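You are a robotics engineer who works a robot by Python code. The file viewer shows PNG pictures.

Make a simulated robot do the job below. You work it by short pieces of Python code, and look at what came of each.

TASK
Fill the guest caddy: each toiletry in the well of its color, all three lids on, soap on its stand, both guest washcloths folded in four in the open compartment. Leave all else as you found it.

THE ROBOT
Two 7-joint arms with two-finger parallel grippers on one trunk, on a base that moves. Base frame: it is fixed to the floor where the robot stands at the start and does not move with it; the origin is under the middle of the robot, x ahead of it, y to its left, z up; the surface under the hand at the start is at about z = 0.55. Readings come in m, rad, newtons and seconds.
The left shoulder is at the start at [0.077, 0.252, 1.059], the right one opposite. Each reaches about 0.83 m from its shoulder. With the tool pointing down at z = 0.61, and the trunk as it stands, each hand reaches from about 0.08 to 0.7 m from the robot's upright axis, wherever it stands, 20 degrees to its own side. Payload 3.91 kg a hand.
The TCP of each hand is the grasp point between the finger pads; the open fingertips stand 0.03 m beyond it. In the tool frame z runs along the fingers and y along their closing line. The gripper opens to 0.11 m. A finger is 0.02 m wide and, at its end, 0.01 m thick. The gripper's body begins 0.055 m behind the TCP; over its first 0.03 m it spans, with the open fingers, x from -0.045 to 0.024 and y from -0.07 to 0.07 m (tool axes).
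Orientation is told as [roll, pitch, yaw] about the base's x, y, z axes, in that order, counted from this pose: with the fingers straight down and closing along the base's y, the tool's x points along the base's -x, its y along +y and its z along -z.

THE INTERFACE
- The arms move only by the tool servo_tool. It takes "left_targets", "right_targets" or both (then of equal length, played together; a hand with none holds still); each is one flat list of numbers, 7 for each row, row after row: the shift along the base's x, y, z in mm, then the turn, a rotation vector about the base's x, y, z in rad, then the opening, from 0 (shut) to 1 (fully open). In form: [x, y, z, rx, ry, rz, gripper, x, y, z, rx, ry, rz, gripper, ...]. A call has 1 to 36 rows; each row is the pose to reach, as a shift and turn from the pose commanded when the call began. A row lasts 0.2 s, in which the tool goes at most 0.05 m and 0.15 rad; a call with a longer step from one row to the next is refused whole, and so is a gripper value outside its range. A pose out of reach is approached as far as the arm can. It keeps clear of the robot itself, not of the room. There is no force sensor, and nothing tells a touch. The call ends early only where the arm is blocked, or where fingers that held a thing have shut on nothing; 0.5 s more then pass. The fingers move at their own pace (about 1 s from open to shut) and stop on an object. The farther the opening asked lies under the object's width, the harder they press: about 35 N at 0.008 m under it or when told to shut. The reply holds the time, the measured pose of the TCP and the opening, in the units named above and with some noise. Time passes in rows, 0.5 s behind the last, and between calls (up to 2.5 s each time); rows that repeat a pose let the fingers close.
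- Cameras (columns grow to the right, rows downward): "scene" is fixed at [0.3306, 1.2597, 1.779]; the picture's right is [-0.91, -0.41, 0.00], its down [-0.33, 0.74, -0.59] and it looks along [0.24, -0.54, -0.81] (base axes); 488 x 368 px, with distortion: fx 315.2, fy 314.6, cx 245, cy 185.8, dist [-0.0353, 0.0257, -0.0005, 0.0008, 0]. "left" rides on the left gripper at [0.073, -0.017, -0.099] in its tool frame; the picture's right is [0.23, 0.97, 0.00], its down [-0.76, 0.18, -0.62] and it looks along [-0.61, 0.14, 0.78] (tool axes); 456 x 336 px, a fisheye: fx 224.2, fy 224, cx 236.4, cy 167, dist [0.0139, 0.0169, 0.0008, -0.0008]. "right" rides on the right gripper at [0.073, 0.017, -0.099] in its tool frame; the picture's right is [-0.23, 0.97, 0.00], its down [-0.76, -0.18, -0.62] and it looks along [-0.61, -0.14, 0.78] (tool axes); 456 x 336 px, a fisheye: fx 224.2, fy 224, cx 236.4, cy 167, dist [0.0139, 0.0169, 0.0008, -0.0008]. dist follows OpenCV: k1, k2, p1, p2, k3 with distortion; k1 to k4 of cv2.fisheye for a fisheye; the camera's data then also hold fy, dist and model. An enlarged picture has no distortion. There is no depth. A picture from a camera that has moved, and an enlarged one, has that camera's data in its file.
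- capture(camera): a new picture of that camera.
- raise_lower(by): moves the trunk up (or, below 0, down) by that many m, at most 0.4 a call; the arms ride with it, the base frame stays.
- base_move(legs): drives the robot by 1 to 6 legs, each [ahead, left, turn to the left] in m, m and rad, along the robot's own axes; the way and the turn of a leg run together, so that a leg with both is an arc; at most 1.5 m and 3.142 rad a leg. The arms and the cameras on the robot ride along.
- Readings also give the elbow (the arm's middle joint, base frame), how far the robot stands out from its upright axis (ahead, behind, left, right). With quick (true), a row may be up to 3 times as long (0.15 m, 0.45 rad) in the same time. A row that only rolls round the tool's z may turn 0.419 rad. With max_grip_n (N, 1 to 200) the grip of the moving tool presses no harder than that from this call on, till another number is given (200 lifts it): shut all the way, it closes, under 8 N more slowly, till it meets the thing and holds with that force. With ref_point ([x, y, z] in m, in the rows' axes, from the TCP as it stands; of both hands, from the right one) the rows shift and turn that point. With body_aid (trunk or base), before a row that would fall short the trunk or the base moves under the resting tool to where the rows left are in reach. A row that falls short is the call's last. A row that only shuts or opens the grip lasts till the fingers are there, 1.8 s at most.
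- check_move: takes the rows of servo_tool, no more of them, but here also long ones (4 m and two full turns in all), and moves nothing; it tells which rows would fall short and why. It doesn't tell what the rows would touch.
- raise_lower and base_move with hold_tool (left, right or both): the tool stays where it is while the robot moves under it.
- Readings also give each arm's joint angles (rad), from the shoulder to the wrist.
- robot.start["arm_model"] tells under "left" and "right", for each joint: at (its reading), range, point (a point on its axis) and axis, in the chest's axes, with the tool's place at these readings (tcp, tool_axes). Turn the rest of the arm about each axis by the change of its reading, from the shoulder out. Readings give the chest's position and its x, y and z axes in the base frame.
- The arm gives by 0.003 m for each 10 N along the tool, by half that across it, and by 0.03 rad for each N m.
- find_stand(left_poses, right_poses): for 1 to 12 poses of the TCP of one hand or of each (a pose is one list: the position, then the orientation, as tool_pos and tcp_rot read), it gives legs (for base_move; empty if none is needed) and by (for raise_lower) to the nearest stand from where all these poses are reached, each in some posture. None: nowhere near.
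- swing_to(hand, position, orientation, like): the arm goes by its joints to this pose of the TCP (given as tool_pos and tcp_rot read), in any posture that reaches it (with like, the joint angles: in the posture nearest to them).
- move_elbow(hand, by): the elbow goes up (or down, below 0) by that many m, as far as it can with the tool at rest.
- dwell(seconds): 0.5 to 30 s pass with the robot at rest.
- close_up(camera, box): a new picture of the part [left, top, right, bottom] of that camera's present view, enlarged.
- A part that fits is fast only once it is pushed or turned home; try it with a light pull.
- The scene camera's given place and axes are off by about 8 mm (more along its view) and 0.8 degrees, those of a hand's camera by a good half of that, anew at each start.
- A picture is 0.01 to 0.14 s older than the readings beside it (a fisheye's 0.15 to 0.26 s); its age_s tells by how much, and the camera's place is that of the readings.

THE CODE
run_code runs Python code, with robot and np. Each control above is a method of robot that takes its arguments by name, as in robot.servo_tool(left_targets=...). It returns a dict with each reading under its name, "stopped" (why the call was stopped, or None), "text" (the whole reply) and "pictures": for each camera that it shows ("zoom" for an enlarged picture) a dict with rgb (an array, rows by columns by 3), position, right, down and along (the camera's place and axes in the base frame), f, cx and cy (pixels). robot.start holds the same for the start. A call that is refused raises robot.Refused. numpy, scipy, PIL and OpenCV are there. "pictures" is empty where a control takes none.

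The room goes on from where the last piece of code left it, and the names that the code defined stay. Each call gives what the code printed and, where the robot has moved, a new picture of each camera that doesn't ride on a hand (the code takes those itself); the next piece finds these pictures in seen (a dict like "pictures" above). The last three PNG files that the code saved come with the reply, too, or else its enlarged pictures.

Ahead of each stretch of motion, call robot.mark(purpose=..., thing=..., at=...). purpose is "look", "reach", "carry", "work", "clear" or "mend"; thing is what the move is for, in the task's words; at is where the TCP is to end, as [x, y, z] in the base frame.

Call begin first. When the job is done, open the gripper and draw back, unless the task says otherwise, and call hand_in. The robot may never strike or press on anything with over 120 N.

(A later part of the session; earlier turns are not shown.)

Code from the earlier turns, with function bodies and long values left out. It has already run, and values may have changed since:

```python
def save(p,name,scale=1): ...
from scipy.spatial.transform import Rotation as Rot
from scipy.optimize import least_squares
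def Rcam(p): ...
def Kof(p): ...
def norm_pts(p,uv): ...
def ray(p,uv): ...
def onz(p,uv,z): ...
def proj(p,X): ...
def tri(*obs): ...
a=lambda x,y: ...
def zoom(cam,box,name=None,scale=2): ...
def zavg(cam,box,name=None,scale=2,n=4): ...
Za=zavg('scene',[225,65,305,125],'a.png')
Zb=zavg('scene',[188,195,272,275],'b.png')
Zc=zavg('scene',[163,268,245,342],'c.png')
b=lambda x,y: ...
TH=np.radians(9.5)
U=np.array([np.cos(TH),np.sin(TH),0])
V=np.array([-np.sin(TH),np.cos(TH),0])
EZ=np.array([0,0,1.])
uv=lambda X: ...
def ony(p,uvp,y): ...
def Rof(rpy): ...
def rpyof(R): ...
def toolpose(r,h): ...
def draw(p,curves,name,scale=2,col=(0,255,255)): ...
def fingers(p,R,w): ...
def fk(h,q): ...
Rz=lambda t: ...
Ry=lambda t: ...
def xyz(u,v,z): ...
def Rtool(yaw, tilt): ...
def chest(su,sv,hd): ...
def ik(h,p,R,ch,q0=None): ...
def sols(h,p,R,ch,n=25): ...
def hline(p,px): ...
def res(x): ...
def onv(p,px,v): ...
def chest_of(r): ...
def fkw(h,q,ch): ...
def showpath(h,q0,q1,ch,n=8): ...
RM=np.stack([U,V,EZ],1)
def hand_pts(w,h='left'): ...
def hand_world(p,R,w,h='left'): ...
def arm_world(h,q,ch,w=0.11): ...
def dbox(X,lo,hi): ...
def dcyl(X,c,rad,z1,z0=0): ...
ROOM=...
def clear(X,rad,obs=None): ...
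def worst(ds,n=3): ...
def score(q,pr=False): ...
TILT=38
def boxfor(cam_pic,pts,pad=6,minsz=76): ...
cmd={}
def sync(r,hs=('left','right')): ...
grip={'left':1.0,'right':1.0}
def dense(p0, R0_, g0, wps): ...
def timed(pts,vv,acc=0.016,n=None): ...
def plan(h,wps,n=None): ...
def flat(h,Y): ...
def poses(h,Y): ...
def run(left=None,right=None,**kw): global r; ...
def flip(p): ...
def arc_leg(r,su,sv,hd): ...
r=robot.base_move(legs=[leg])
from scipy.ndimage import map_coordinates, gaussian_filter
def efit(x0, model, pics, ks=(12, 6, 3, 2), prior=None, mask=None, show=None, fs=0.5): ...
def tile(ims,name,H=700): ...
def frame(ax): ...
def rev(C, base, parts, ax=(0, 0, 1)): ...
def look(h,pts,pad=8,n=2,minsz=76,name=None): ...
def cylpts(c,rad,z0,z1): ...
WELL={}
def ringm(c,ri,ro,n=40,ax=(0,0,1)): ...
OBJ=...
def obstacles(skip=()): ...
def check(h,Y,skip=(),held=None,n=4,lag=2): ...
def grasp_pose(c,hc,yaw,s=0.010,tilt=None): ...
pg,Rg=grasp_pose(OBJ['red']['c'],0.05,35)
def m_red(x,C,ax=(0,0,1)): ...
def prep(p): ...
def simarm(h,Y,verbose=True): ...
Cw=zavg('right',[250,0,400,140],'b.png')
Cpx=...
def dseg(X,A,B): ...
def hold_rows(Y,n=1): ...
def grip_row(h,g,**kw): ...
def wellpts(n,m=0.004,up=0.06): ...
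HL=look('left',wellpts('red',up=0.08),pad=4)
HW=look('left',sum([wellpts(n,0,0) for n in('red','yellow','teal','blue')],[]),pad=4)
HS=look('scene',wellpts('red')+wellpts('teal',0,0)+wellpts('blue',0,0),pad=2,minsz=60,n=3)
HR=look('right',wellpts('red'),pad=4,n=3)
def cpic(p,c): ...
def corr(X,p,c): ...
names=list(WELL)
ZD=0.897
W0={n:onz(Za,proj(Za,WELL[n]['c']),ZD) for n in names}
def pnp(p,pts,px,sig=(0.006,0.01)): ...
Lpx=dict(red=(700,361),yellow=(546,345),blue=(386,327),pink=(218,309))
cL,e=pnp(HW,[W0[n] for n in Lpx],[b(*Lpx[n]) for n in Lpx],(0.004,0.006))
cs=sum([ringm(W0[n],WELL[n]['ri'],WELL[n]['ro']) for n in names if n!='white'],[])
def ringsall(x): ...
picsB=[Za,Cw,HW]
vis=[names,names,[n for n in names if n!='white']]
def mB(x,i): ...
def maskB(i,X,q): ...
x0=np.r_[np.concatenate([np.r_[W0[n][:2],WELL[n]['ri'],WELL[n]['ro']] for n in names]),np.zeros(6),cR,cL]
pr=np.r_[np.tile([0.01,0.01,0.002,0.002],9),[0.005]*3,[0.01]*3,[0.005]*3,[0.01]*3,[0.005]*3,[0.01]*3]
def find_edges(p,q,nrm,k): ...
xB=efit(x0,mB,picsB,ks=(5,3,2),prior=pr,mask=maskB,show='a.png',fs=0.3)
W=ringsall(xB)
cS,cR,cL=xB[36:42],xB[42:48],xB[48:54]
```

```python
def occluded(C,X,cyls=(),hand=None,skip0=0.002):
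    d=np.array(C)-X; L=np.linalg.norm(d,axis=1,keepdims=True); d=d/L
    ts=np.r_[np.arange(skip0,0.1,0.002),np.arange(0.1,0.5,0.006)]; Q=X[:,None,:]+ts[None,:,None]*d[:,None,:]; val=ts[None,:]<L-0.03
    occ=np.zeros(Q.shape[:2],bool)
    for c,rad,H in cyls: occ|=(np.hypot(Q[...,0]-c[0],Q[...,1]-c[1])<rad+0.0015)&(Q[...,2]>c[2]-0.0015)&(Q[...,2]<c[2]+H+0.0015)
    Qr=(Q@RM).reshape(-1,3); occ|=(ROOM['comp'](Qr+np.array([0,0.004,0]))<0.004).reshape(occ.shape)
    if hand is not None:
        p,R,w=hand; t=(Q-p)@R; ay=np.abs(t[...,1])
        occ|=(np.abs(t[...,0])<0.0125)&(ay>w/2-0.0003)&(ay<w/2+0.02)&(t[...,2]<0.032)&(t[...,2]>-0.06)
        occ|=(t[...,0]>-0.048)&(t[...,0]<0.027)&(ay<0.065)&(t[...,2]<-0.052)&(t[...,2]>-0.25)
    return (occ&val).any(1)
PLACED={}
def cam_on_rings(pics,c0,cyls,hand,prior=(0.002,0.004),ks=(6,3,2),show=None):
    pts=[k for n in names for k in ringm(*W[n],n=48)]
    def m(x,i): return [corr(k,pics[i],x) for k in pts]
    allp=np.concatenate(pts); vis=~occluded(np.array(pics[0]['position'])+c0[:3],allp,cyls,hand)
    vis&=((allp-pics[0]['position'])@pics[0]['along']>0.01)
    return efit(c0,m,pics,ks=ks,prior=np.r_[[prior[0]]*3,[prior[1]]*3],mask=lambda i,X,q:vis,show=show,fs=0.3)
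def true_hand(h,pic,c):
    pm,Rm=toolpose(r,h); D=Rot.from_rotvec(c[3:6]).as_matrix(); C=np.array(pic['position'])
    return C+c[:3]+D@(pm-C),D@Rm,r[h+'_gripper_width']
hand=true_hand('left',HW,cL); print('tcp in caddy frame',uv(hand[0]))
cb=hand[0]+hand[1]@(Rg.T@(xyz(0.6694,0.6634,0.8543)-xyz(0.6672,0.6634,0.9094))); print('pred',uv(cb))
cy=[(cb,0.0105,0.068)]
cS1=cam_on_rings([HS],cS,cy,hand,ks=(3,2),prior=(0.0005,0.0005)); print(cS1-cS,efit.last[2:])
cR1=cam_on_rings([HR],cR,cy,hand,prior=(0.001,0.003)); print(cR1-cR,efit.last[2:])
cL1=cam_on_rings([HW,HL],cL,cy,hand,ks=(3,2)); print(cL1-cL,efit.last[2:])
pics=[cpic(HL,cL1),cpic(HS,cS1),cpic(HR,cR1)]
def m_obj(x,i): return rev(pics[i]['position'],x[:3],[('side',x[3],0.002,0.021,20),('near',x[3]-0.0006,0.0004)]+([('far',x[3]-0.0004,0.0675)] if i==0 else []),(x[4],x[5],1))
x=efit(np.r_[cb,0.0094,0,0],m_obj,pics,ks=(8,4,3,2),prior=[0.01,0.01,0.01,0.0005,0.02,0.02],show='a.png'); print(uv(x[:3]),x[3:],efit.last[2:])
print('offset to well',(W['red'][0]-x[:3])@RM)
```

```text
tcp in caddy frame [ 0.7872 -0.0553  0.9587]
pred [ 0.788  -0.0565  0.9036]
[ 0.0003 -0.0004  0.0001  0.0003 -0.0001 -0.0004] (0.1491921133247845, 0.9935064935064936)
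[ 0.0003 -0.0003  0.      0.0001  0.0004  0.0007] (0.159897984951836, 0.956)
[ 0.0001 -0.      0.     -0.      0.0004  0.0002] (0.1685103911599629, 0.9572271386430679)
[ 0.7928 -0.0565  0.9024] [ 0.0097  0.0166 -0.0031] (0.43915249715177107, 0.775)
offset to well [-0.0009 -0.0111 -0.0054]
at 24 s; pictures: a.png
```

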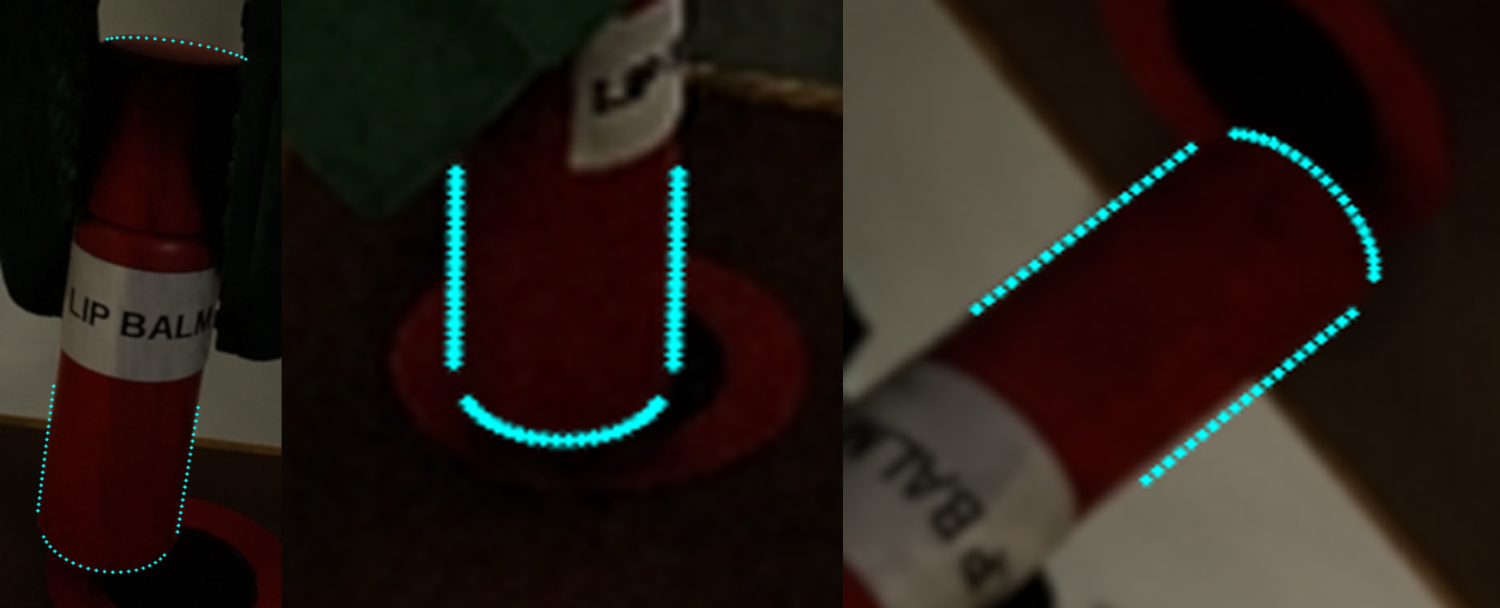

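```python
def shifted(h,pivot_off,d,rv):
    p,R=cmd[h]; D=Rot.from_rotvec(rv).as_matrix(); return p+pivot_off+d-D@pivot_off,D@R
off=x[:3]-hand[0]; d=W['red'][0]-x[:3]+EZ*0.0025
p1,R1=shifted('left',off,d,0.7*np.array([x[5],-x[4],0]))
robot.mark(purpose='carry',thing='red lip balm into the red well',at=(p1-EZ*0.024).tolist())
run(left=hold_rows(plan('left',[dict(p=p1,R=R1,v=0.006)])))
def wp(n,m=0.004,up=0.0): return cylpts(W[n][0],W[n][2]+m,ZD-0.002,ZD+up)
CAM={'left':cL1,'right':cR1,'scene':cS1}
def hover_pics(n,up=0.08,nb=None):
    c=W[n][0]; nb=sorted(names,key=lambda k:np.linalg.norm(W[k][0]-c))[:4]
    back=[k for k in names if W[k][0]@U>0.75]; back=sorted(back,key=lambda k:np.linalg.norm(W[k][0]-c))[:3]
    sh=-CAM['left'][:3]
    HL=look('left',np.array(wp(n,up=up))+sh,pad=4)
    HW=look('left',np.array(sum([wp(k,0) for k in back+[n]],[])+[c-U*0.06])+sh,pad=10)
    HS=look('scene',wp(n,up=0.05)+sum([wp(k,0) for k in nb],[]),pad=2,minsz=60,n=4)
    HR=look('right',wp(n,up=0.04)+sum([wp(k,0) for k in nb[:3]],[]),pad=2,n=4)
    return HL,HW,HS,HR
def hover_fit(n,parts,cb,rad,H,hp,use=(0,1,2),ks=(8,4,3,2),top=None,show='a.png',ksc=(8,4,2),extra=()):
    HL,HW,HS,HR=hp; hand=true_hand('left',HW,CAM['left']); cy=[(cb,rad+0.001,H)]+list(PLACED.values())
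    CAM['left']=cam_on_rings([HW],CAM['left'],cy,hand,ks=ksc); CAM['left']=cam_on_rings([HW,HL],CAM['left'],cy,hand,ks=(3,2)); q1=efit.last[2:]
    hand=true_hand('left',HW,CAM['left'])
    CAM['scene']=cam_on_rings([HS],CAM['scene'],cy,hand,ks=(2,2),prior=(0.0002,0.0002)); q2=efit.last[2:]
    CAM['right']=cam_on_rings([HR],CAM['right'],cy,hand,ks=(4,2),prior=(0.001,0.002)); q3=efit.last[2:]
    print('cams',np.round([q1,q2,q3],2).tolist(),'left corr',CAM['left'])
    allp=[cpic(HL,CAM['left']),cpic(HS,CAM['scene']),cpic(HR,CAM['right'])]; pics=[allp[i] for i in use]
    def m(x,i): return rev(pics[i]['position'],x[:3],parts(x[3],use[i]),(x[4],x[5],1))
    def mk(i,X,q):
        ok=~occluded(pics[i]['position'],X,list(PLACED.values()),hand if use[i] else None,skip0=0.003)
        o=np.array(pics[i]['position']); t=(ZD-o[2])/(X[:,2]-o[2]); Xd=o+(X-o)*t[:,None]
        return ok&((X[:,2]>ZD+0.0005)|(np.linalg.norm(Xd-W[n][0],axis=1)<W[n][1]-0.001))
    x=efit(np.r_[cb,rad,0,0],m,pics,ks=ks,prior=[0.01,0.01,0.01,0.0004,0.015,0.015],mask=mk,show=show)
    print('obj',uv(x[:3]),'r',round(x[3],5),'tilt',x[4:],np.round(efit.last[2:],2),'to well mm',((W[n][0]-x[:3])@RM*1000).round(2),'in tool',((x[:3]-hand[0])@hand[1]))
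    return x,hand
p_red=lambda rr,k:[('side',rr,0.002,0.021,20),('near',rr-0.0006,0.0004)]+([('far',rr-0.0004,0.0695)] if k==0 else [])
hp=hover_pics('red'); x,hand=hover_fit('red',p_red,x[:3]+d,0.0097,0.07,hp,ks=(4,3,2))
save(hp[0],'b.png',2)
```

```text
left rows 4 t 25.4 tcp [ 0.7881 -0.069   0.9673] err mm [ 1.8  0.7 -0.4] rot [-0.002 -0.002 -0.001] w 0.0184 elbow [0.53 0.22 1.07] q [ 1.18 -0.11 -0.82  1.06  0.08 -1.39  0.9 ]
cams [[0.17, 0.99], [0.14, 1.0], [0.17, 0.96]] left corr [-0.0002  0.0037 -0.0115  0.0003  0.0169  0.0106]
obj [ 0.7923 -0.0659  0.8982] r 0.00931 tilt [-0.0043 -0.0069] [0.41 0.69] to well mm [-0.44 -1.72 -1.15] in tool [ 0.0306 -0.0008  0.0467]
at 25 s; pictures: scene, a.png, b.png
```

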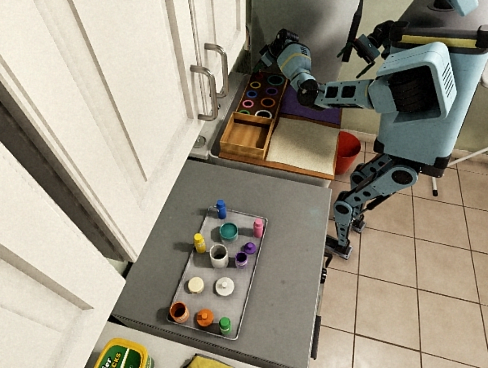

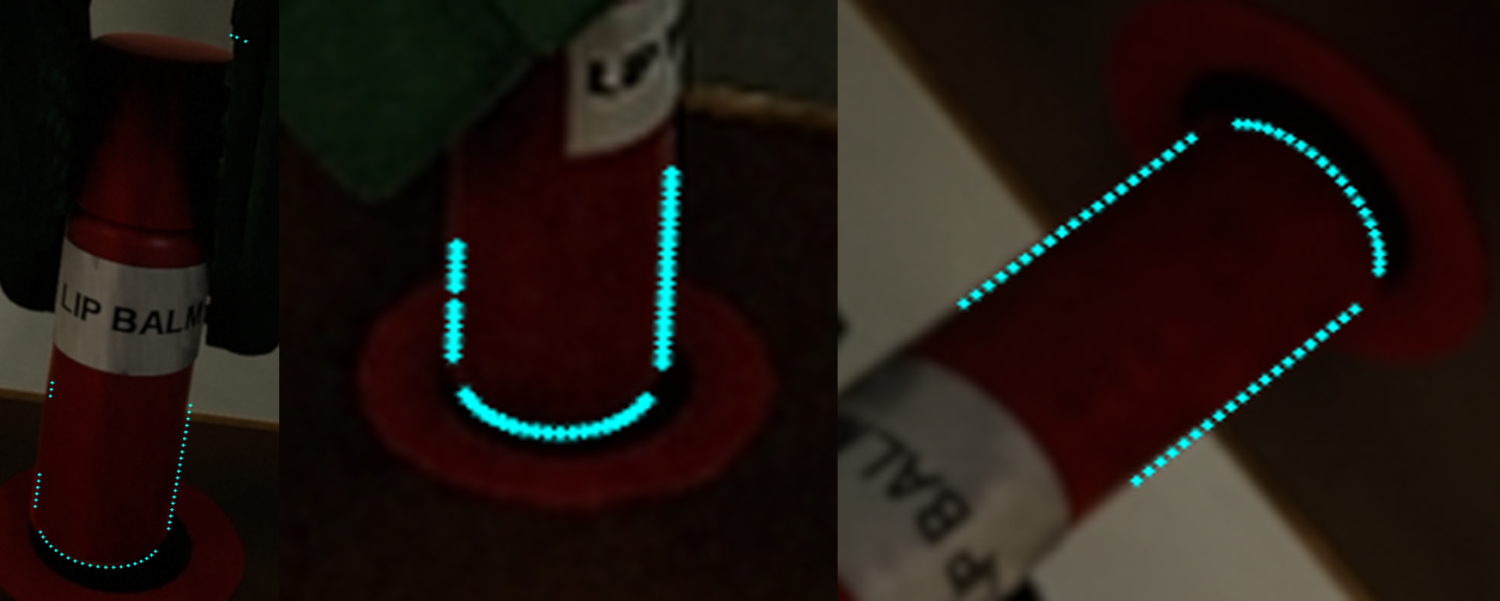

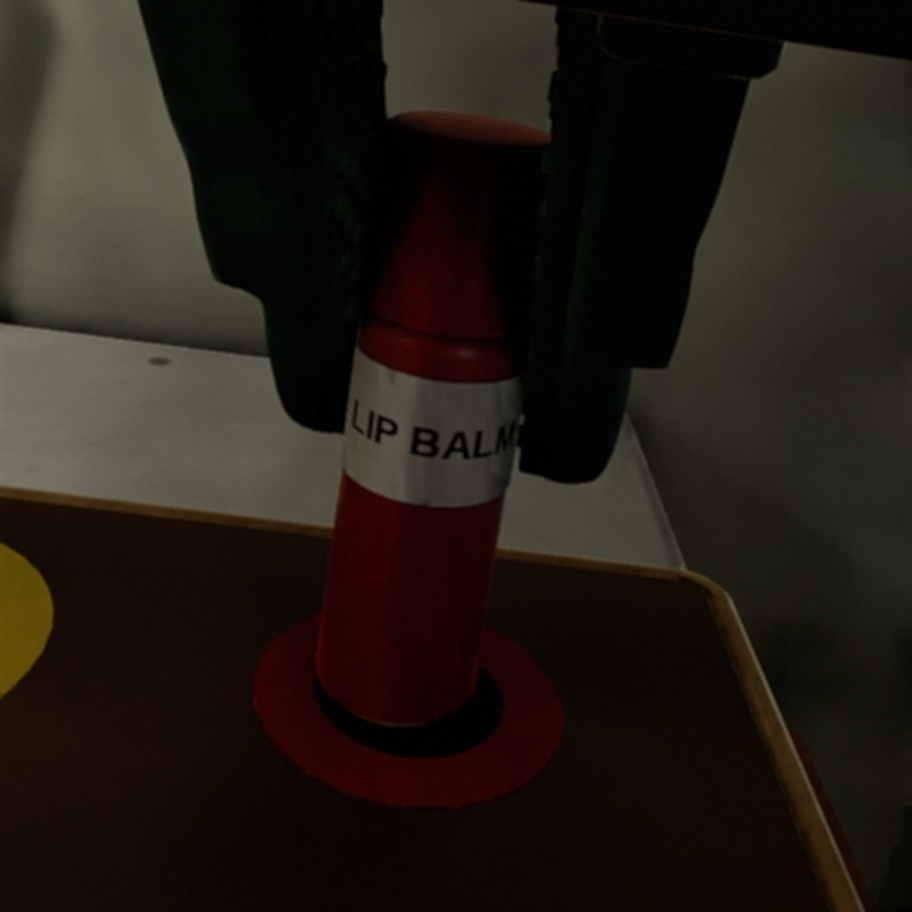

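```python
d=W['red'][0]-x[:3]; d[2]=0; p0=cmd['left'][0]
Y=np.array([np.r_[p0+d,0,0,0,0],np.r_[p0+d-EZ*0.001,0,0,0,0],np.r_[p0+d-EZ*0.004,0,0,0,0],np.r_[p0+d-EZ*0.006,0,0,0,0],np.r_[p0+d-EZ*0.0065,0,0,0,0]])
run(left=Y)
p_in=lambda rr,k:[('side',rr,0.008,0.021,20)]+([('far',rr-0.0004,0.0695)] if k==0 else [])
hp=hover_pics('red'); x2,hand2=hover_fit('red',p_in,x[:3]+d-EZ*0.0065,0.0095,0.07,hp,ks=(4,3,2))
print('hand moved',(hand2[0]-hand[0])@RM)
save(hp[0],'b.png',2)
```

```text
left rows 5 t 26.4 tcp [ 0.7871 -0.0705  0.965 ] err mm [1.2 0.9 3.8] rot [-0.001 -0.006 -0.   ] w 0.0184 elbow [0.52 0.22 1.06] q [ 1.17 -0.11 -0.82  1.04  0.07 -1.38  0.91]
cams [[0.17, 0.96], [0.14, 1.0], [0.16, 0.96]] left corr [ 0.0001  0.0014 -0.0112 -0.0002  0.0168  0.0106]
obj [ 0.7918 -0.0656  0.8928] r 0.00913 tilt [ 0.0081 -0.1855] [0.95 0.53] to well mm [ 0.08 -2.02  4.24] in tool [0.033  0.0032 0.0492]
hand moved [-0.0011 -0.0037 -0.002 ]
at 26 s; pictures: scene, a.png, b.png
```

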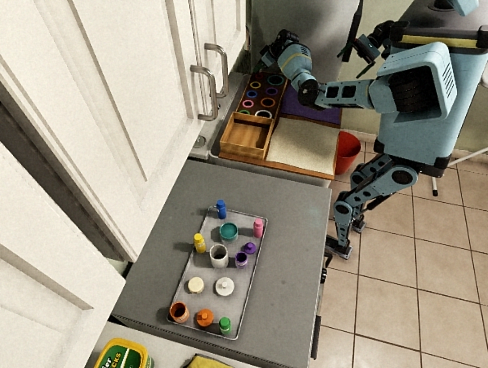

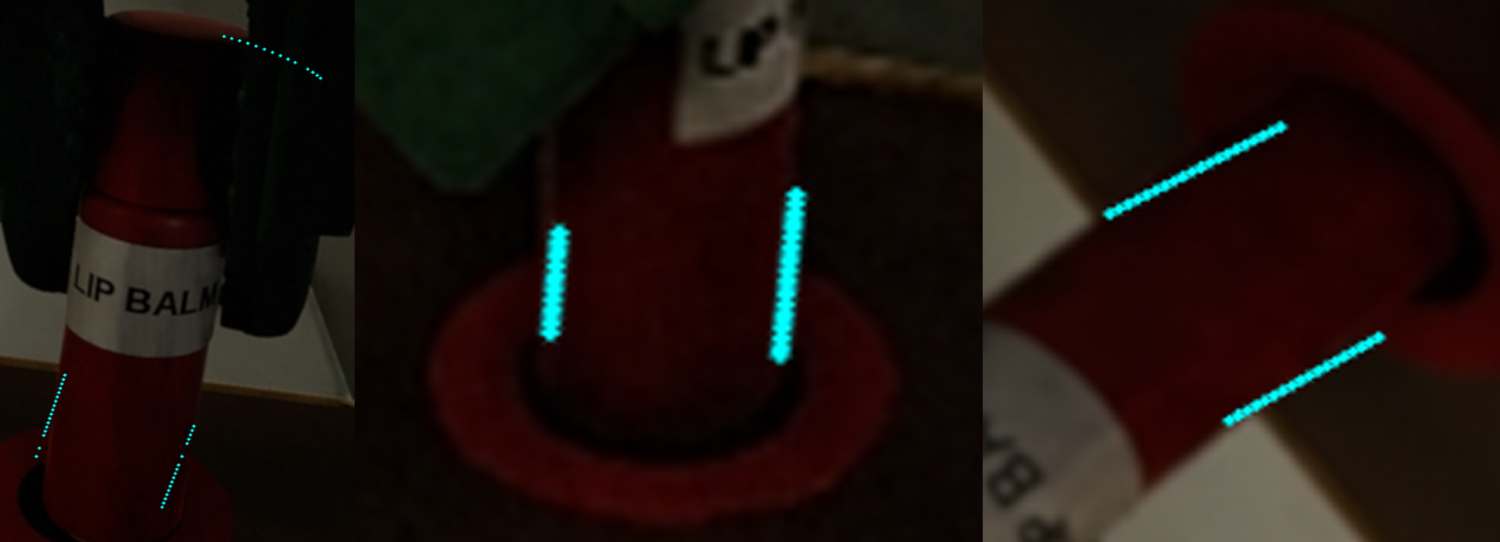

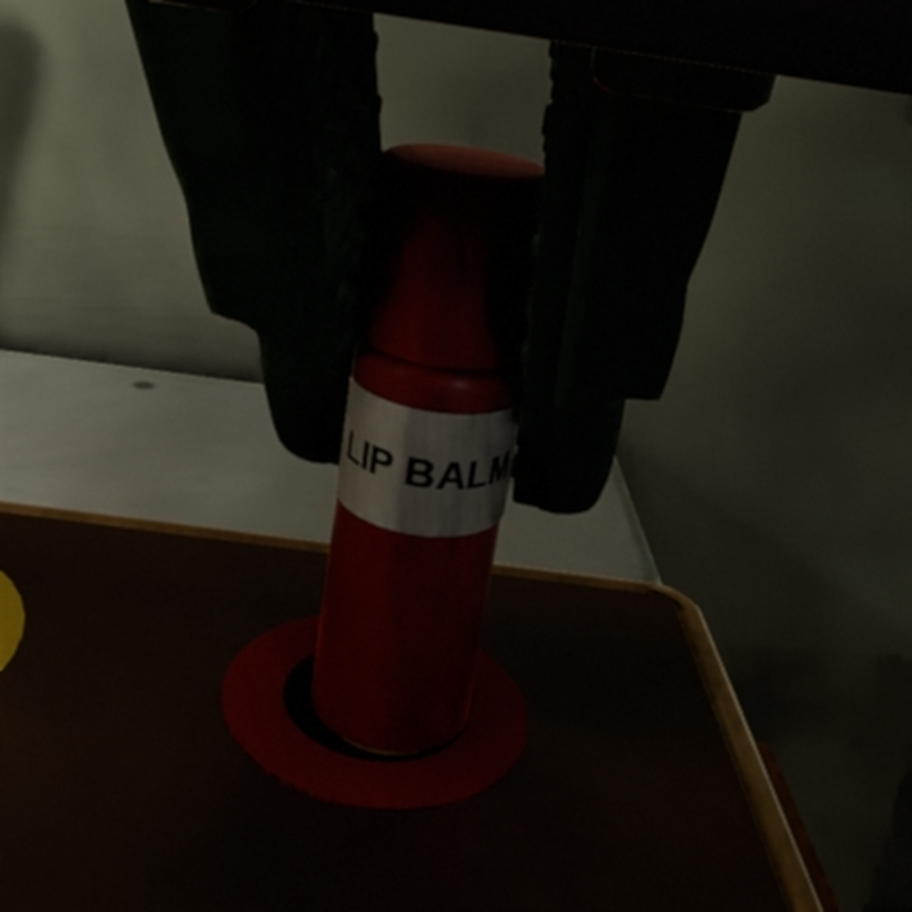

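```python
print('true2',uv(hand[0]),'true3',uv(hand2[0]),'cmd3',uv(cmd['left'][0]))
p0=cmd['left'][0]; lat=cmd['left'][1][:,1]
robot.mark(purpose='mend',thing='red lip balm, off the rim of its well',at=(p0+EZ*0.0065+lat*0.002).tolist())
Y=np.array([np.r_[p0+EZ*0.004,0,0,0,0],np.r_[p0+EZ*0.0065+lat*0.001,0,0,0,0],np.r_[p0+EZ*0.0065+lat*0.002,0,0,0,0],np.r_[p0+EZ*0.0065+lat*0.002,0,0,0,0]])
run(left=Y)
hp=hover_pics('red'); x3,hand3=hover_fit('red',p_red,W['red'][0]+EZ*0.002,0.0095,0.07,hp,ks=(4,3,2)); print(uv(hand3[0]),hp[0]['age_s'])
r=robot.dwell(seconds=0.5); print(uv(toolpose(r,'left')[0]))
hp=hover_pics('red'); x4,hand4=hover_fit('red',p_red,W['red'][0]+EZ*0.002,0.0095,0.07,hp,ks=(4,3,2)); print(uv(hand4[0]),hp[0]['age_s'])
save(hp[0],'b.png',2)
```

```text
true2 [ 0.7881 -0.064   0.9538] true3 [ 0.787  -0.0678  0.9518] cmd3 [ 0.7859 -0.0714  0.9612]
left rows 4 t 27.3 tcp [ 0.7877 -0.0689  0.967 ] err mm [ 1.5  0.6 -0.7] rot [-0.001 -0.    -0.   ] w 0.0184 elbow [0.53 0.22 1.06] q [ 1.18 -0.11 -0.82  1.06  0.08 -1.39  0.9 ]
cams [[0.19, 0.99], [0.14, 1.0], [0.17, 0.98]] left corr [-0.0001  0.0007 -0.0109  0.0001  0.0145  0.0102]
obj [ 0.7925 -0.068   0.8986] r 0.0094 tilt [-0.0149 -0.0022] [0.44 0.77] to well mm [-0.6   0.37 -1.61] in tool [0.0301 0.     0.0472]
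[ 0.7874 -0.0669  0.9543] 0.228
[ 0.7877 -0.0689  0.967 ]
cams [[0.17, 0.99], [0.15, 1.0], [0.16, 0.97]] left corr [-0.0001  0.0015 -0.0113 -0.0002  0.0148  0.0104]
obj [ 0.7922 -0.0674  0.8985] r 0.0095 tilt [ 0.0097 -0.0051] [0.33 0.86] to well mm [-0.31 -0.28 -1.5 ] in tool [ 0.0302 -0.0002  0.0467]
[ 0.7875 -0.0661  0.9539] 0.206
at 28 s; pictures: scene, a.png, b.png
```

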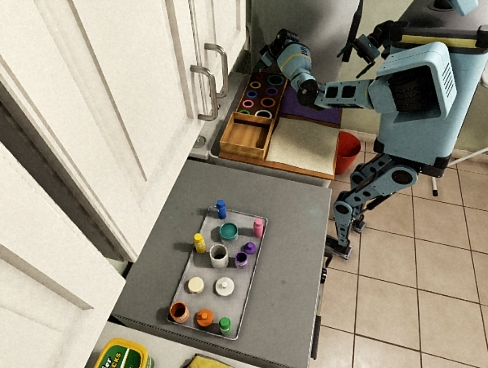

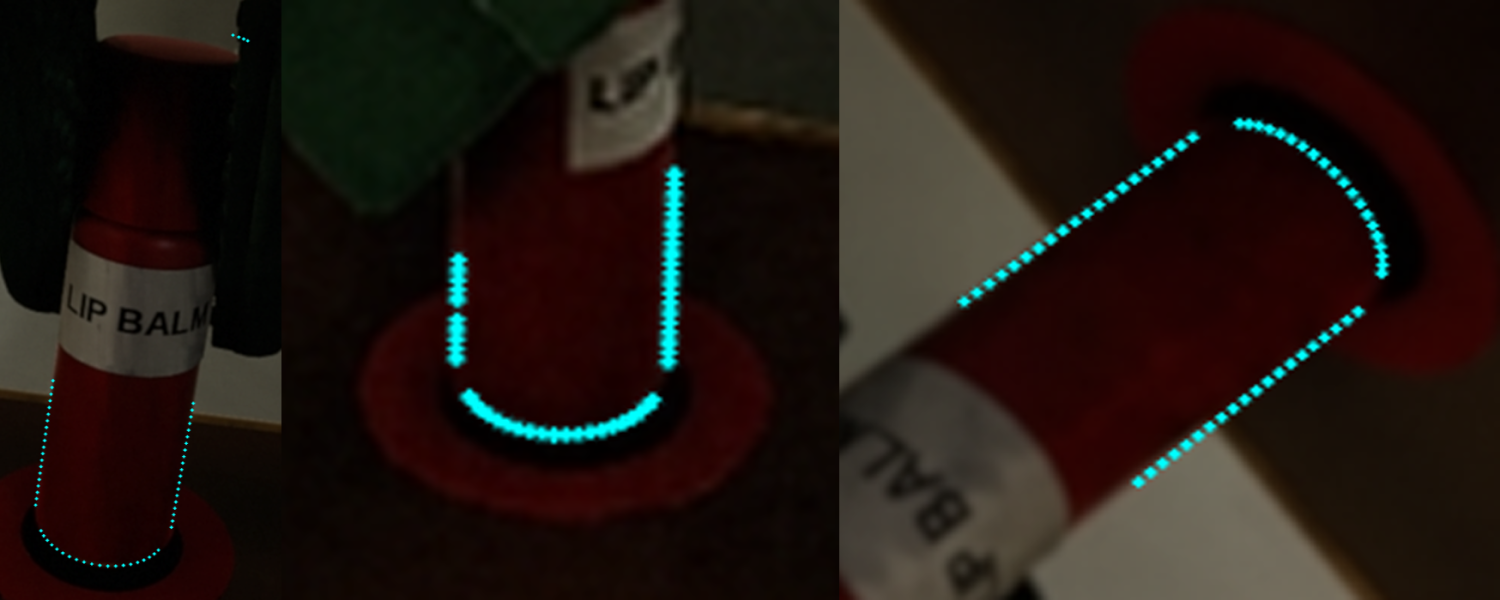

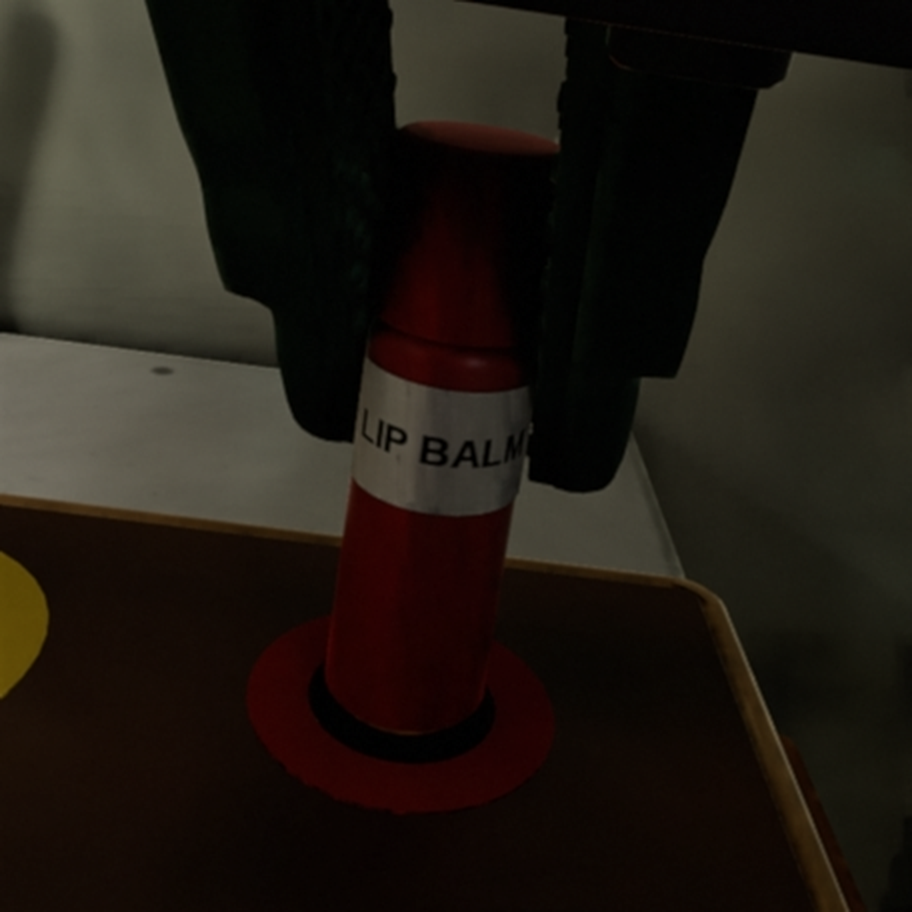

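```python
def settle():
    global r
    r=robot.dwell(seconds=0.5)
def insert(h,n,x,depth=0.022,extra=0.0):
    d=W[n][0]-x[:3]; p0=cmd[h][0]; g=grip[h]; dl=np.r_[d[:2],0]; hgt=-d[2]
    zs=[max(hgt-0.003,0)*0.6,max(hgt-0.002,0),max(hgt-0.001,0),hgt+0.002,hgt+0.006,hgt+0.012,hgt+depth-0.004,hgt+depth-0.001+extra,hgt+depth+extra]
    fr=[0.7,1,1,1,1,1,1,1,1]
    if np.linalg.norm(dl)<0.0008 and hgt<0.003: zs=zs[2:];fr=fr[2:]
    return np.array([np.r_[p0+dl*f-EZ*z,0,0,0,g] for z,f in zip(zs,fr)])
Y=insert('left','red',x4)
robot.mark(purpose='carry',thing='red lip balm into the red well',at=Y[-1,:3].tolist())
run(left=Y)
I1=look('left',np.array(wp('red',up=0.06))-CAM['left'][:3],pad=8,n=1); I2=look('scene',wp('red',up=0.05),minsz=60,n=1); tile([I1['rgb'],I2['rgb']],'a.png',600)
```

```text
left rows 7 t 29.3 tcp [ 0.7876 -0.0695  0.9446] err mm [1.7 0.2 0.4] rot [-0.001 -0.002 -0.   ] w 0.0184 elbow [0.52 0.22 1.06] q [ 1.15 -0.11 -0.83  1.01  0.06 -1.33  0.92]
at 29 s; pictures: scene, a.png
```

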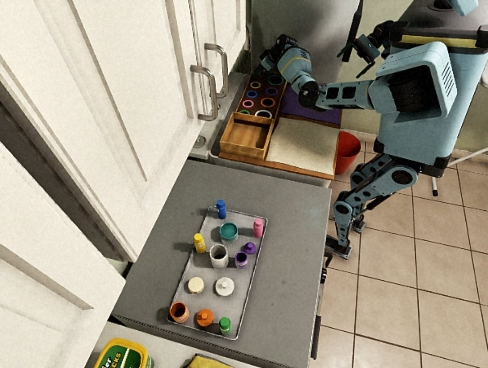

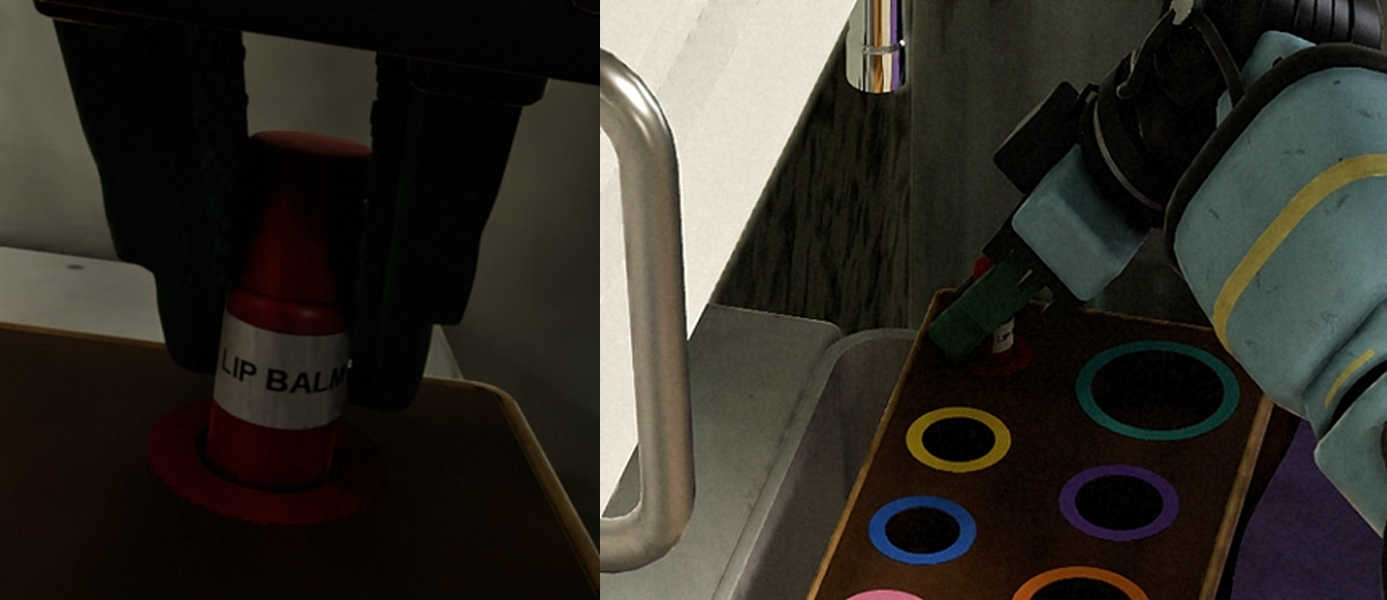

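```python
ZT=0.854
def parts_of(n,d):
    if n in('pink','blue','yellow','green'):
        return [('side',d[0],0.004,0.04),('near',d[0]-0.0008,0.0005),('side',d[2],d[1]-0.010,d[1]-0.002,6),('far',d[2]-0.0004,d[1]-0.0004)]
    if n=='red': return [('side',d[0],0.003,0.021),('side',d[0],0.047,d[1]-0.003,10),('near',d[0]-0.0006,0.0004),('far',d[0]-0.0004,d[1]-0.0004)]
    if n in('teal','wjar','pjar','ojar'):
        return [('side',d[0],0.003,d[1]-0.003),('near',d[0]-0.0004,0.0003),('far',d[0]-0.0003,d[1]-0.0003,0.9),('full',d[2],d[1]-0.0002)]
    if n=='soap': return [('near',d[0]-0.001,0.0007),('far',d[0]-0.001,d[1]-0.0007),('side',d[0],0.004,d[1]-0.004,6)]
    if n.endswith('lid'): # r,H,rk,z0,z1
        return [('far',d[0]-0.0002,d[4]-0.0002,0.9),('near',d[0]-0.0002,d[3]+0.0002,0.9),('far',d[2]-0.0003,d[1]-0.0003),('side',d[2],d[4]+0.003,d[1]-0.002,8)]
D0=dict(red=[0.0095,0.07],pink=[0.015,0.085,0.011],blue=[0.015,0.085,0.011],yellow=[0.015,0.085,0.011],green=[0.015,0.085,0.011],teal=[0.029,0.04,0.026],wjar=[0.026,0.07,0.023],pjar=[0.018,0.05,0.015],ojar=[0.022,0.052,0.019],soap=[0.023,0.02],
 plid=[0.019,0.031,0.007,0.006,0.012],wlid=[0.027,0.031,0.0075,0.006,0.012],olid=[0.023,0.031,0.0075,0.006,0.012])
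topx=dict(red=(Zb,(632,135)),pink=(Zb,(752,242)),yellow=(Zb,(190,384)),blue=(Zb,(399,68)),teal=(Zb,(476,328)),wjar=(Zb,(383,531)),pjar=(Zb,(591,576)),plid=(Zb,(673,466)),wlid=(Zc,(692,161)),olid=(Zc,(492,476)),ojar=(Zc,(231,419)),green=(Zc,(693,535)),soap=(Zc,(408,160)))
SF={}; cur={id(Zb):[],id(Zc):[]}
for n,(p,px) in topx.items():
    c=onz(p,b(*px),ZT+D0[n][1]); pr=[0.01,0.01]+[0.002,0.005,0.002,0.0005,0.002][:len(D0[n])]
    x=efit(np.r_[c[:2],D0[n]],lambda x,i:rev(p['position'],np.r_[x[:2],ZT],parts_of(n,x[2:])),[p],ks=(5,3,2),prior=pr)
    SF[n]=(np.r_[x[:2],ZT],x[2:]); print(n,uv(SF[n][0]),x[2:],np.round(efit.last[2:],2)); cur[id(p)]+=rev(p['position'],SF[n][0],parts_of(n,x[2:]))
draw(Zb,cur[id(Zb)],'a.png');draw(Zc,cur[id(Zc)],'b.png')
```

```text
red [0.666  0.6717 0.854 ] [0.0093 0.0686] [0.32 0.8 ]
pink [0.6141 0.7138 0.854 ] [0.0151 0.0896 0.0102] [0.24 0.9 ]
yellow [0.7765 0.8086 0.854 ] [0.0151 0.0857 0.0108] [0.11 0.98]
blue [0.7478 0.6759 0.854 ] [0.0149 0.0855 0.0114] [0.16 0.87]
teal [0.7018 0.745  0.854 ] [0.0285 0.0441 0.026 ] [0.23 0.84]
wjar [0.7064 0.8326 0.854 ] [0.0261 0.0664 0.023 ] [0.21 0.94]
pjar [0.6401 0.8231 0.854 ] [0.0183 0.0474 0.0151] [0.26 0.88]
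plid [0.6261 0.7703 0.854 ] [0.0187 0.0272 0.0076 0.0061 0.0108] [0.42 0.83]
wlid [0.668  0.9082 0.854 ] [0.027  0.0285 0.0077 0.006  0.0119] [0.18 1.  ]
olid [0.6959 1.0052 0.854 ] [0.023  0.0277 0.0076 0.0061 0.0113] [0.17 1.  ]
ojar [0.7651 1.0135 0.854 ] [0.0222 0.0495 0.019 ] [0.2  0.98]
green [0.6319 1.0181 0.854 ] [0.0146 0.0929 0.0107] [0.37 0.85]
soap [0.75   0.9267 0.854 ] [0.0225 0.0215] [0.29 0.96]
at 29 s; pictures: a.png, b.png
```

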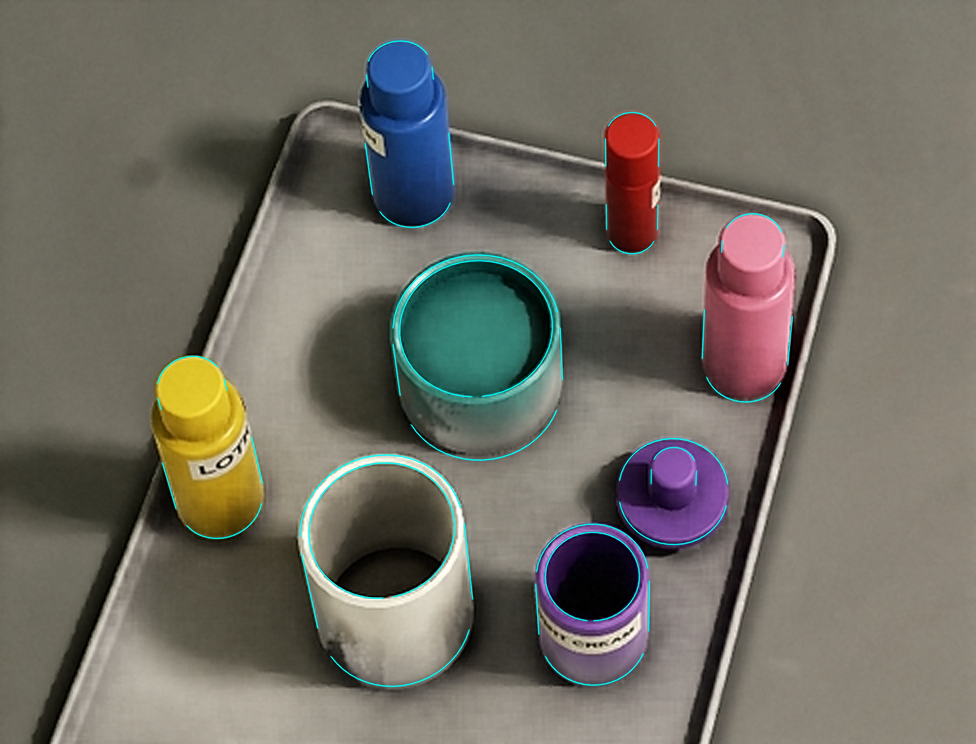

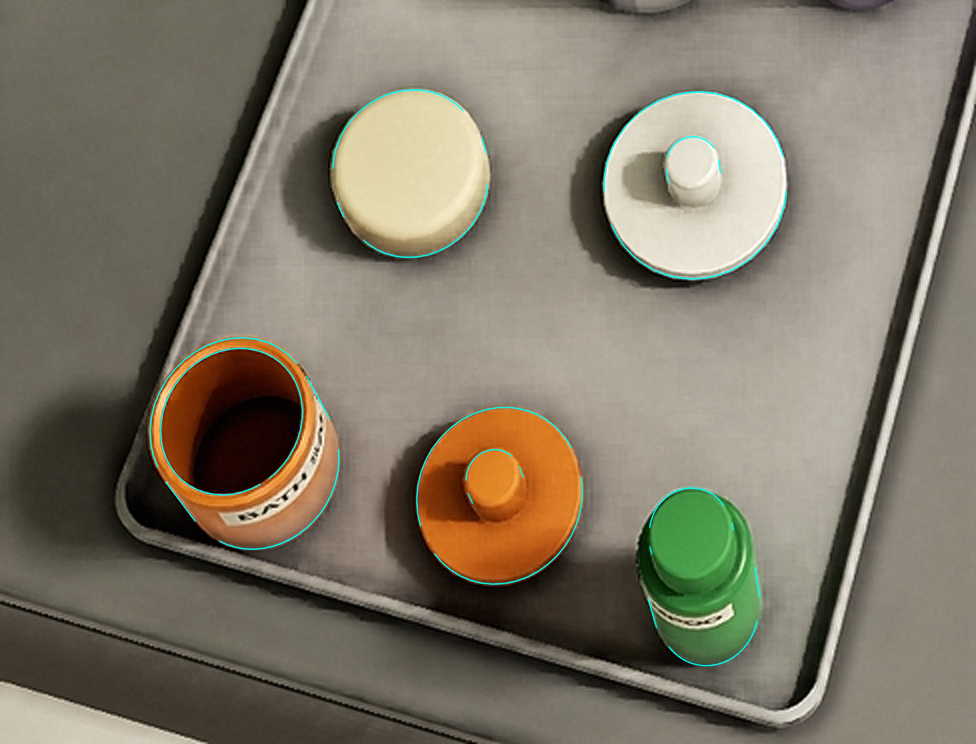

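```python
for n,(c,d) in SF.items():
    OBJ[n]['c']=c+U*0.005-V*0.004; OBJ[n]['d']=np.array(d); OBJ[n]['r']=d[0]; OBJ[n]['H']=d[1]
for n in('pink','blue','yellow','green'): OBJ[n]['d']=np.array([0.015,0.085,0.011]);OBJ[n]['r']=0.015;OBJ[n]['H']=0.085
OBJ['pink']['c']-=V*0.002;OBJ['green']['c']-=V*0.003;OBJ['teal']['c']-=V*0.003;OBJ['teal']['d'][1]=OBJ['teal']['H']=0.04
DK=xyz(0.0002,-0.0028,0.0131)  # told minus caddy frame
ROOM['deck']=lambda X:dbox(X,(0.66,-0.115,0),(0.834,0.235,0.909))
ROOM['comp']=lambda X:np.min([dbox(X,(0.662,0.231,0),(0.834,0.236,0.94)),dbox(X,(0.662,0.399,0),(0.834,0.404,0.94)),dbox(X,(0.662,0.231,0),(0.667,0.404,0.94)),dbox(X,(0.829,0.231,0),(0.834,0.404,0.94))],0)
def placed(n,wn):
    o=OBJ[n]; PLACED[n]=(W[wn][0]-EZ*0.022,o['r'],o['H']); o['c']=W[wn][0]-EZ*0.022+DK
def with_open(h,g,wps):
    g0=grip[h]; grip[h]=g; Y=plan(h,wps); grip[h]=g0
    return np.r_[[np.r_[cmd[h][0],0,0,0,g]],Y]
G={}
def setgrasp(n,yaw,hc,s,wo,tilt=None,back=0.085): G[n]=dict(yaw=yaw,hc=hc,s=s,wo=wo,tilt=tilt or TILT,back=back)
def gp(n):
    g=G[n]; p,R=grasp_pose(OBJ[n]['c'],g['hc'],g['yaw'],g['s'],g['tilt']); return p+R[:,1]*0.0005,R
def next_path(n,wrel,ztr=1.015,back=0.06):
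    p0,R0_=cmd['left']; pg,Rg=gp(n); pre=pg-Rg[:,2]*G[n]['back']; p1=p0-R0_[:,2]*back; u1=uv(p1);u2=uv(pre)
    mid=xyz(max(0.745,(u1[0]+u2[0])/2),max(0.36,u1[1]+0.12),ztr); y0=np.degrees(rpyof(R0_)[2]-TH)
    wps=[dict(p=p1,v=0.03,c=0.02),dict(p=xyz(u1[0]-0.003,u1[1]+0.04,ztr),c=0.03),dict(p=mid,R=Rtool(0.5*(y0+G[n]['yaw']),G[n]['tilt']),g=G[n]['wo']/0.11,c=0.15),
         dict(p=np.r_[(pre-Rg[:,2]*0.035)[:2],max((pre-Rg[:,2]*0.035)[2],0.99)],R=Rg,c=0.06),dict(p=pre)]
    return with_open('left',wrel/0.11,wps),pg
def fit_obj(n,free=False,ks=(14,7,3,2),show='a.png',more=(),zs=0.003):
    o=OBJ[n]; pic=look('left',cylpts(o['c'],o['r']+0.004,o['c'][2]-0.003,o['c'][2]+o['H']+0.003),pad=4); pics=[pic]+list(more)
    hand=toolpose(r,'left')+(r['left_gripper_width'],); others=[(q['c'],q['r'],q['H'] if not k.endswith('lid') else 0.012) for k,q in OBJ.items() if k!=n]
    pr=np.r_[0.01,0.01,zs,np.array([0.0003,0.002,0.0005,0.001,0.001])[:len(o['d'])]*(3 if free else 1)]
    x=efit(np.r_[o['c'],o['d']],lambda x,i:rev(pics[i]['position'],x[:3],parts_of(n,x[3:])),pics,ks=ks,prior=pr,show=show,mask=lambda i,X,q:~occluded(pics[i]['position'],X,others,hand if i==0 else None))
    print(n,uv(x[:3]),'moved mm',((x[:3]-o['c'])@RM*1000).round(1),'dims',x[3:],np.round(efit.last[2:],2)); return x,pic
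placed('red','red'); setgrasp('pink',33,0.051,0.010,0.054)
Y,pg=next_path('pink',0.04); check('left',Y,skip=('red',)); print(check('left',Y,n=1)); simarm('left',Y,False)
robot.mark(purpose='clear',thing='red lip balm',at=Y[4,:3].tolist()); run(left=Y[:1])
robot.mark(purpose='reach',thing='pink bottle',at=pg.tolist()); run(left=Y[1:]); settle()
xo,pic=fit_obj('pink'); save(pic,'b.png',2)
```

```text
hand clearance [('deck', 0.006), ('pink', 0.036), ('tub', 0.038), ('spout', 0.04)] 
hand clearance [('deck', 0.006)] 
[('deck', 0.006)]
arm clearance [('tub', 0.059), ('washer', 0.084), ('comp', 0.089)]
left rows 1 t 29.9 tcp [ 0.7871 -0.0689  0.9432] err mm [ 1.2  0.9 -1. ] rot [-0.001 -0.002 -0.   ] w 0.0405 elbow [0.52 0.22 1.06] q [ 1.15 -0.11 -0.83  1.02  0.06 -1.33  0.92]
left rows 23 t 34.9 tcp [0.571  0.6772 0.9789] err mm [ 1.3  0.9 -1. ] rot [-0.003  0.    -0.004] w 0.0543 elbow [0.18 0.61 1.02] q [-0.51  0.52  1.04  2.26  0.61 -1.43  0.58]
pink [0.617  0.7062 0.8533] moved mm [-2.1 -1.5 -0.7] dims [0.0147 0.0861 0.011 ] [0.26 0.88]
at 35 s; pictures: scene, a.png, b.png
```

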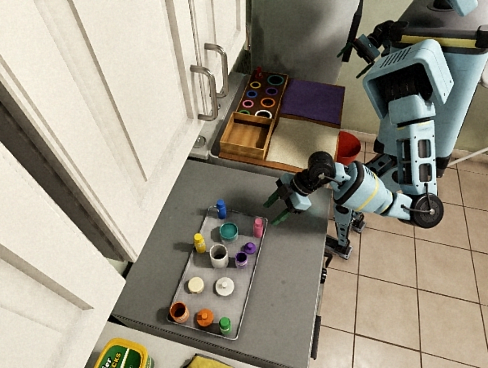

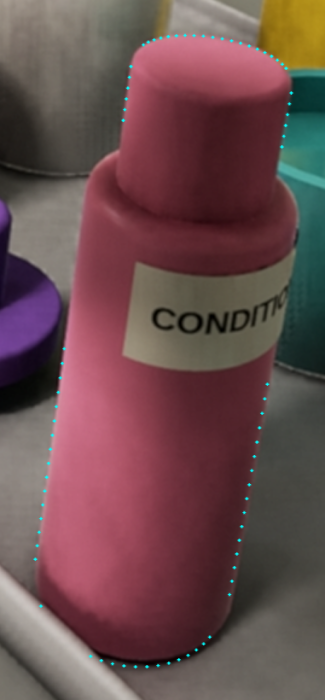

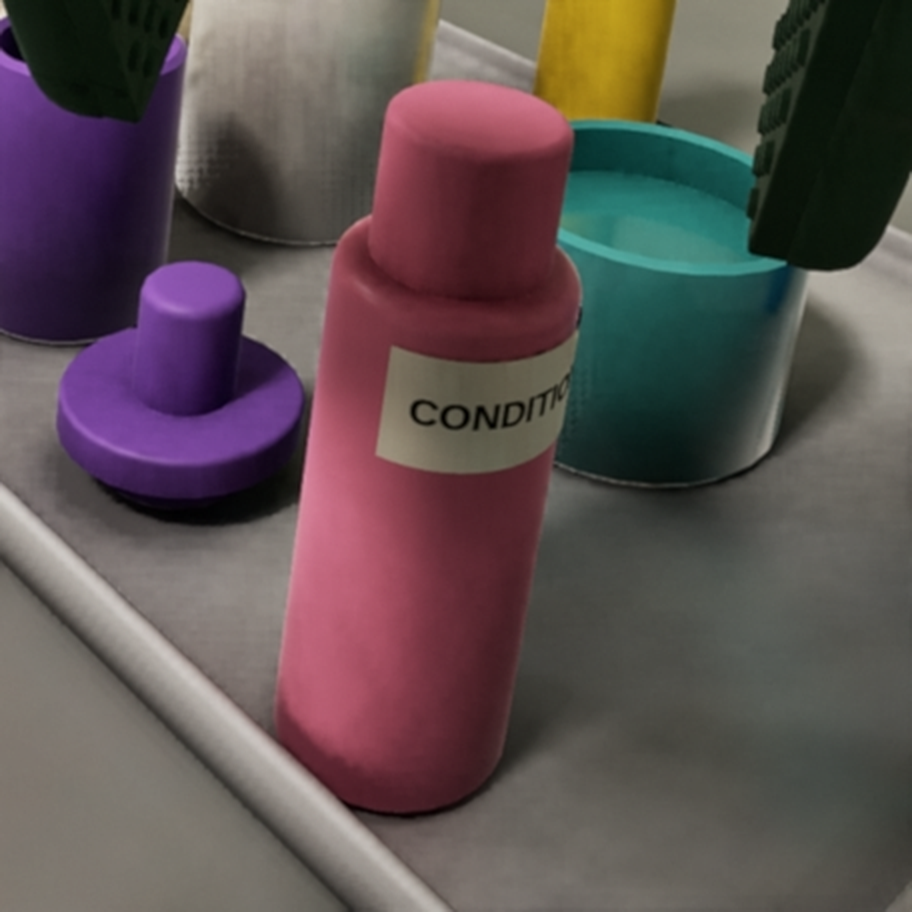

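```python
def resync(h='left'): cmd[h]=toolpose(r,h)
HELD={}
def pick(n,xo,thing,force=12,setd=True):
    o=OBJ[n]; o['c']=xo[:3].copy()
    resync(); pg,Rg=gp(n)
    Y=plan('left',[dict(p=pg-Rg[:,2]*0.045,R=Rg,v=0.035,c=0.02),dict(p=pg,v=0.022)]); w_=check('left',Y); assert w_[0][1]>0.002
    robot.mark(purpose='reach',thing=thing,at=pg.tolist())
    Y=np.r_[Y,Y[-1:]]; Y[-1,6]=0
    run(left=Y,max_grip_n=force)
    pm,Rm=toolpose(r,'left'); HELD[n]=Rm.T@(o['c']-pm); HELD[n][1]=-0.0002; print('held',HELD[n])
    assert abs(r['left_gripper_width']-2*(o['d'][2] if n.endswith('lid') else o['r']))<0.004
def carry_path(n,target,yaw,ztr=None,lift=None,uapp=0.012):
    pc,Rc=cmd['left']; Rh=Rtool(yaw,G[n]['tilt']); ph=target-Rh@HELD[n]; hb=-(Rh@HELD[n])[2]; u1=uv(pc);u2=uv(ph)
    ztr=ztr or 0.962+hb; y0=G[n]['yaw']
    wps=[dict(p=np.r_[pc[:2],pc[2]+0.02],v=0.02,c=0.0),dict(p=np.r_[pc[:2],lift or ztr-0.005],v=0.04,c=0.05),dict(p=xyz(max(0.75,(u1[0]+u2[0])/2),max(0.40,u2[1]+0.15),ztr),R=Rtool(0.35*y0+0.65*yaw,G[n]['tilt']),c=0.12),
      dict(p=xyz(u2[0]-uapp,u2[1]+0.01,ztr-0.005),R=Rh,c=0.035),dict(p=ph+EZ*0.012,c=0.008),dict(p=ph,v=0.015)]
    return plan('left',wps),ph
p_bot=lambda rr,k:[('side',rr,0.004,0.024,20),('near',rr-0.0008,0.0005)]+([('far',0.0106,0.0852),('side',0.011,0.072,0.083,8)] if k==0 else [])
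pick('pink',xo,'pink bottle')
Y,ph=carry_path('pink',W['pink'][0]+DK+EZ*0.005,-8); w_=check('left',Y,skip=('pink',),held=(HELD['pink'],0.015)); simarm('left',Y,False)
```

```text
hand clearance [('pink', 0.012), ('plid', 0.022), ('tray', 0.03), ('washer', 0.031)] 
left rows 6 t 38.9 tcp [0.6123 0.7033 0.912 ] err mm [ 0.7 -0.  -0.2] rot [0.004 0.004 0.003] w 0.0292 elbow [0.21 0.6  1.01] q [-0.4   0.55  0.87  2.01  0.5  -1.24  0.55]
held [ 0.0317 -0.0002  0.0496]
hand clearance [('plid', 0.028), ('tray', 0.033), ('washer', 0.034), ('deck', 0.035)] ('held', [('tray', 0.004), ('washer', 0.005), ('deck', 0.006), ('comp', 0.019)])
arm clearance [('comp', 0.061), ('tub', 0.065), ('deck', 0.092)]
at 39 s; pictures: scene
```

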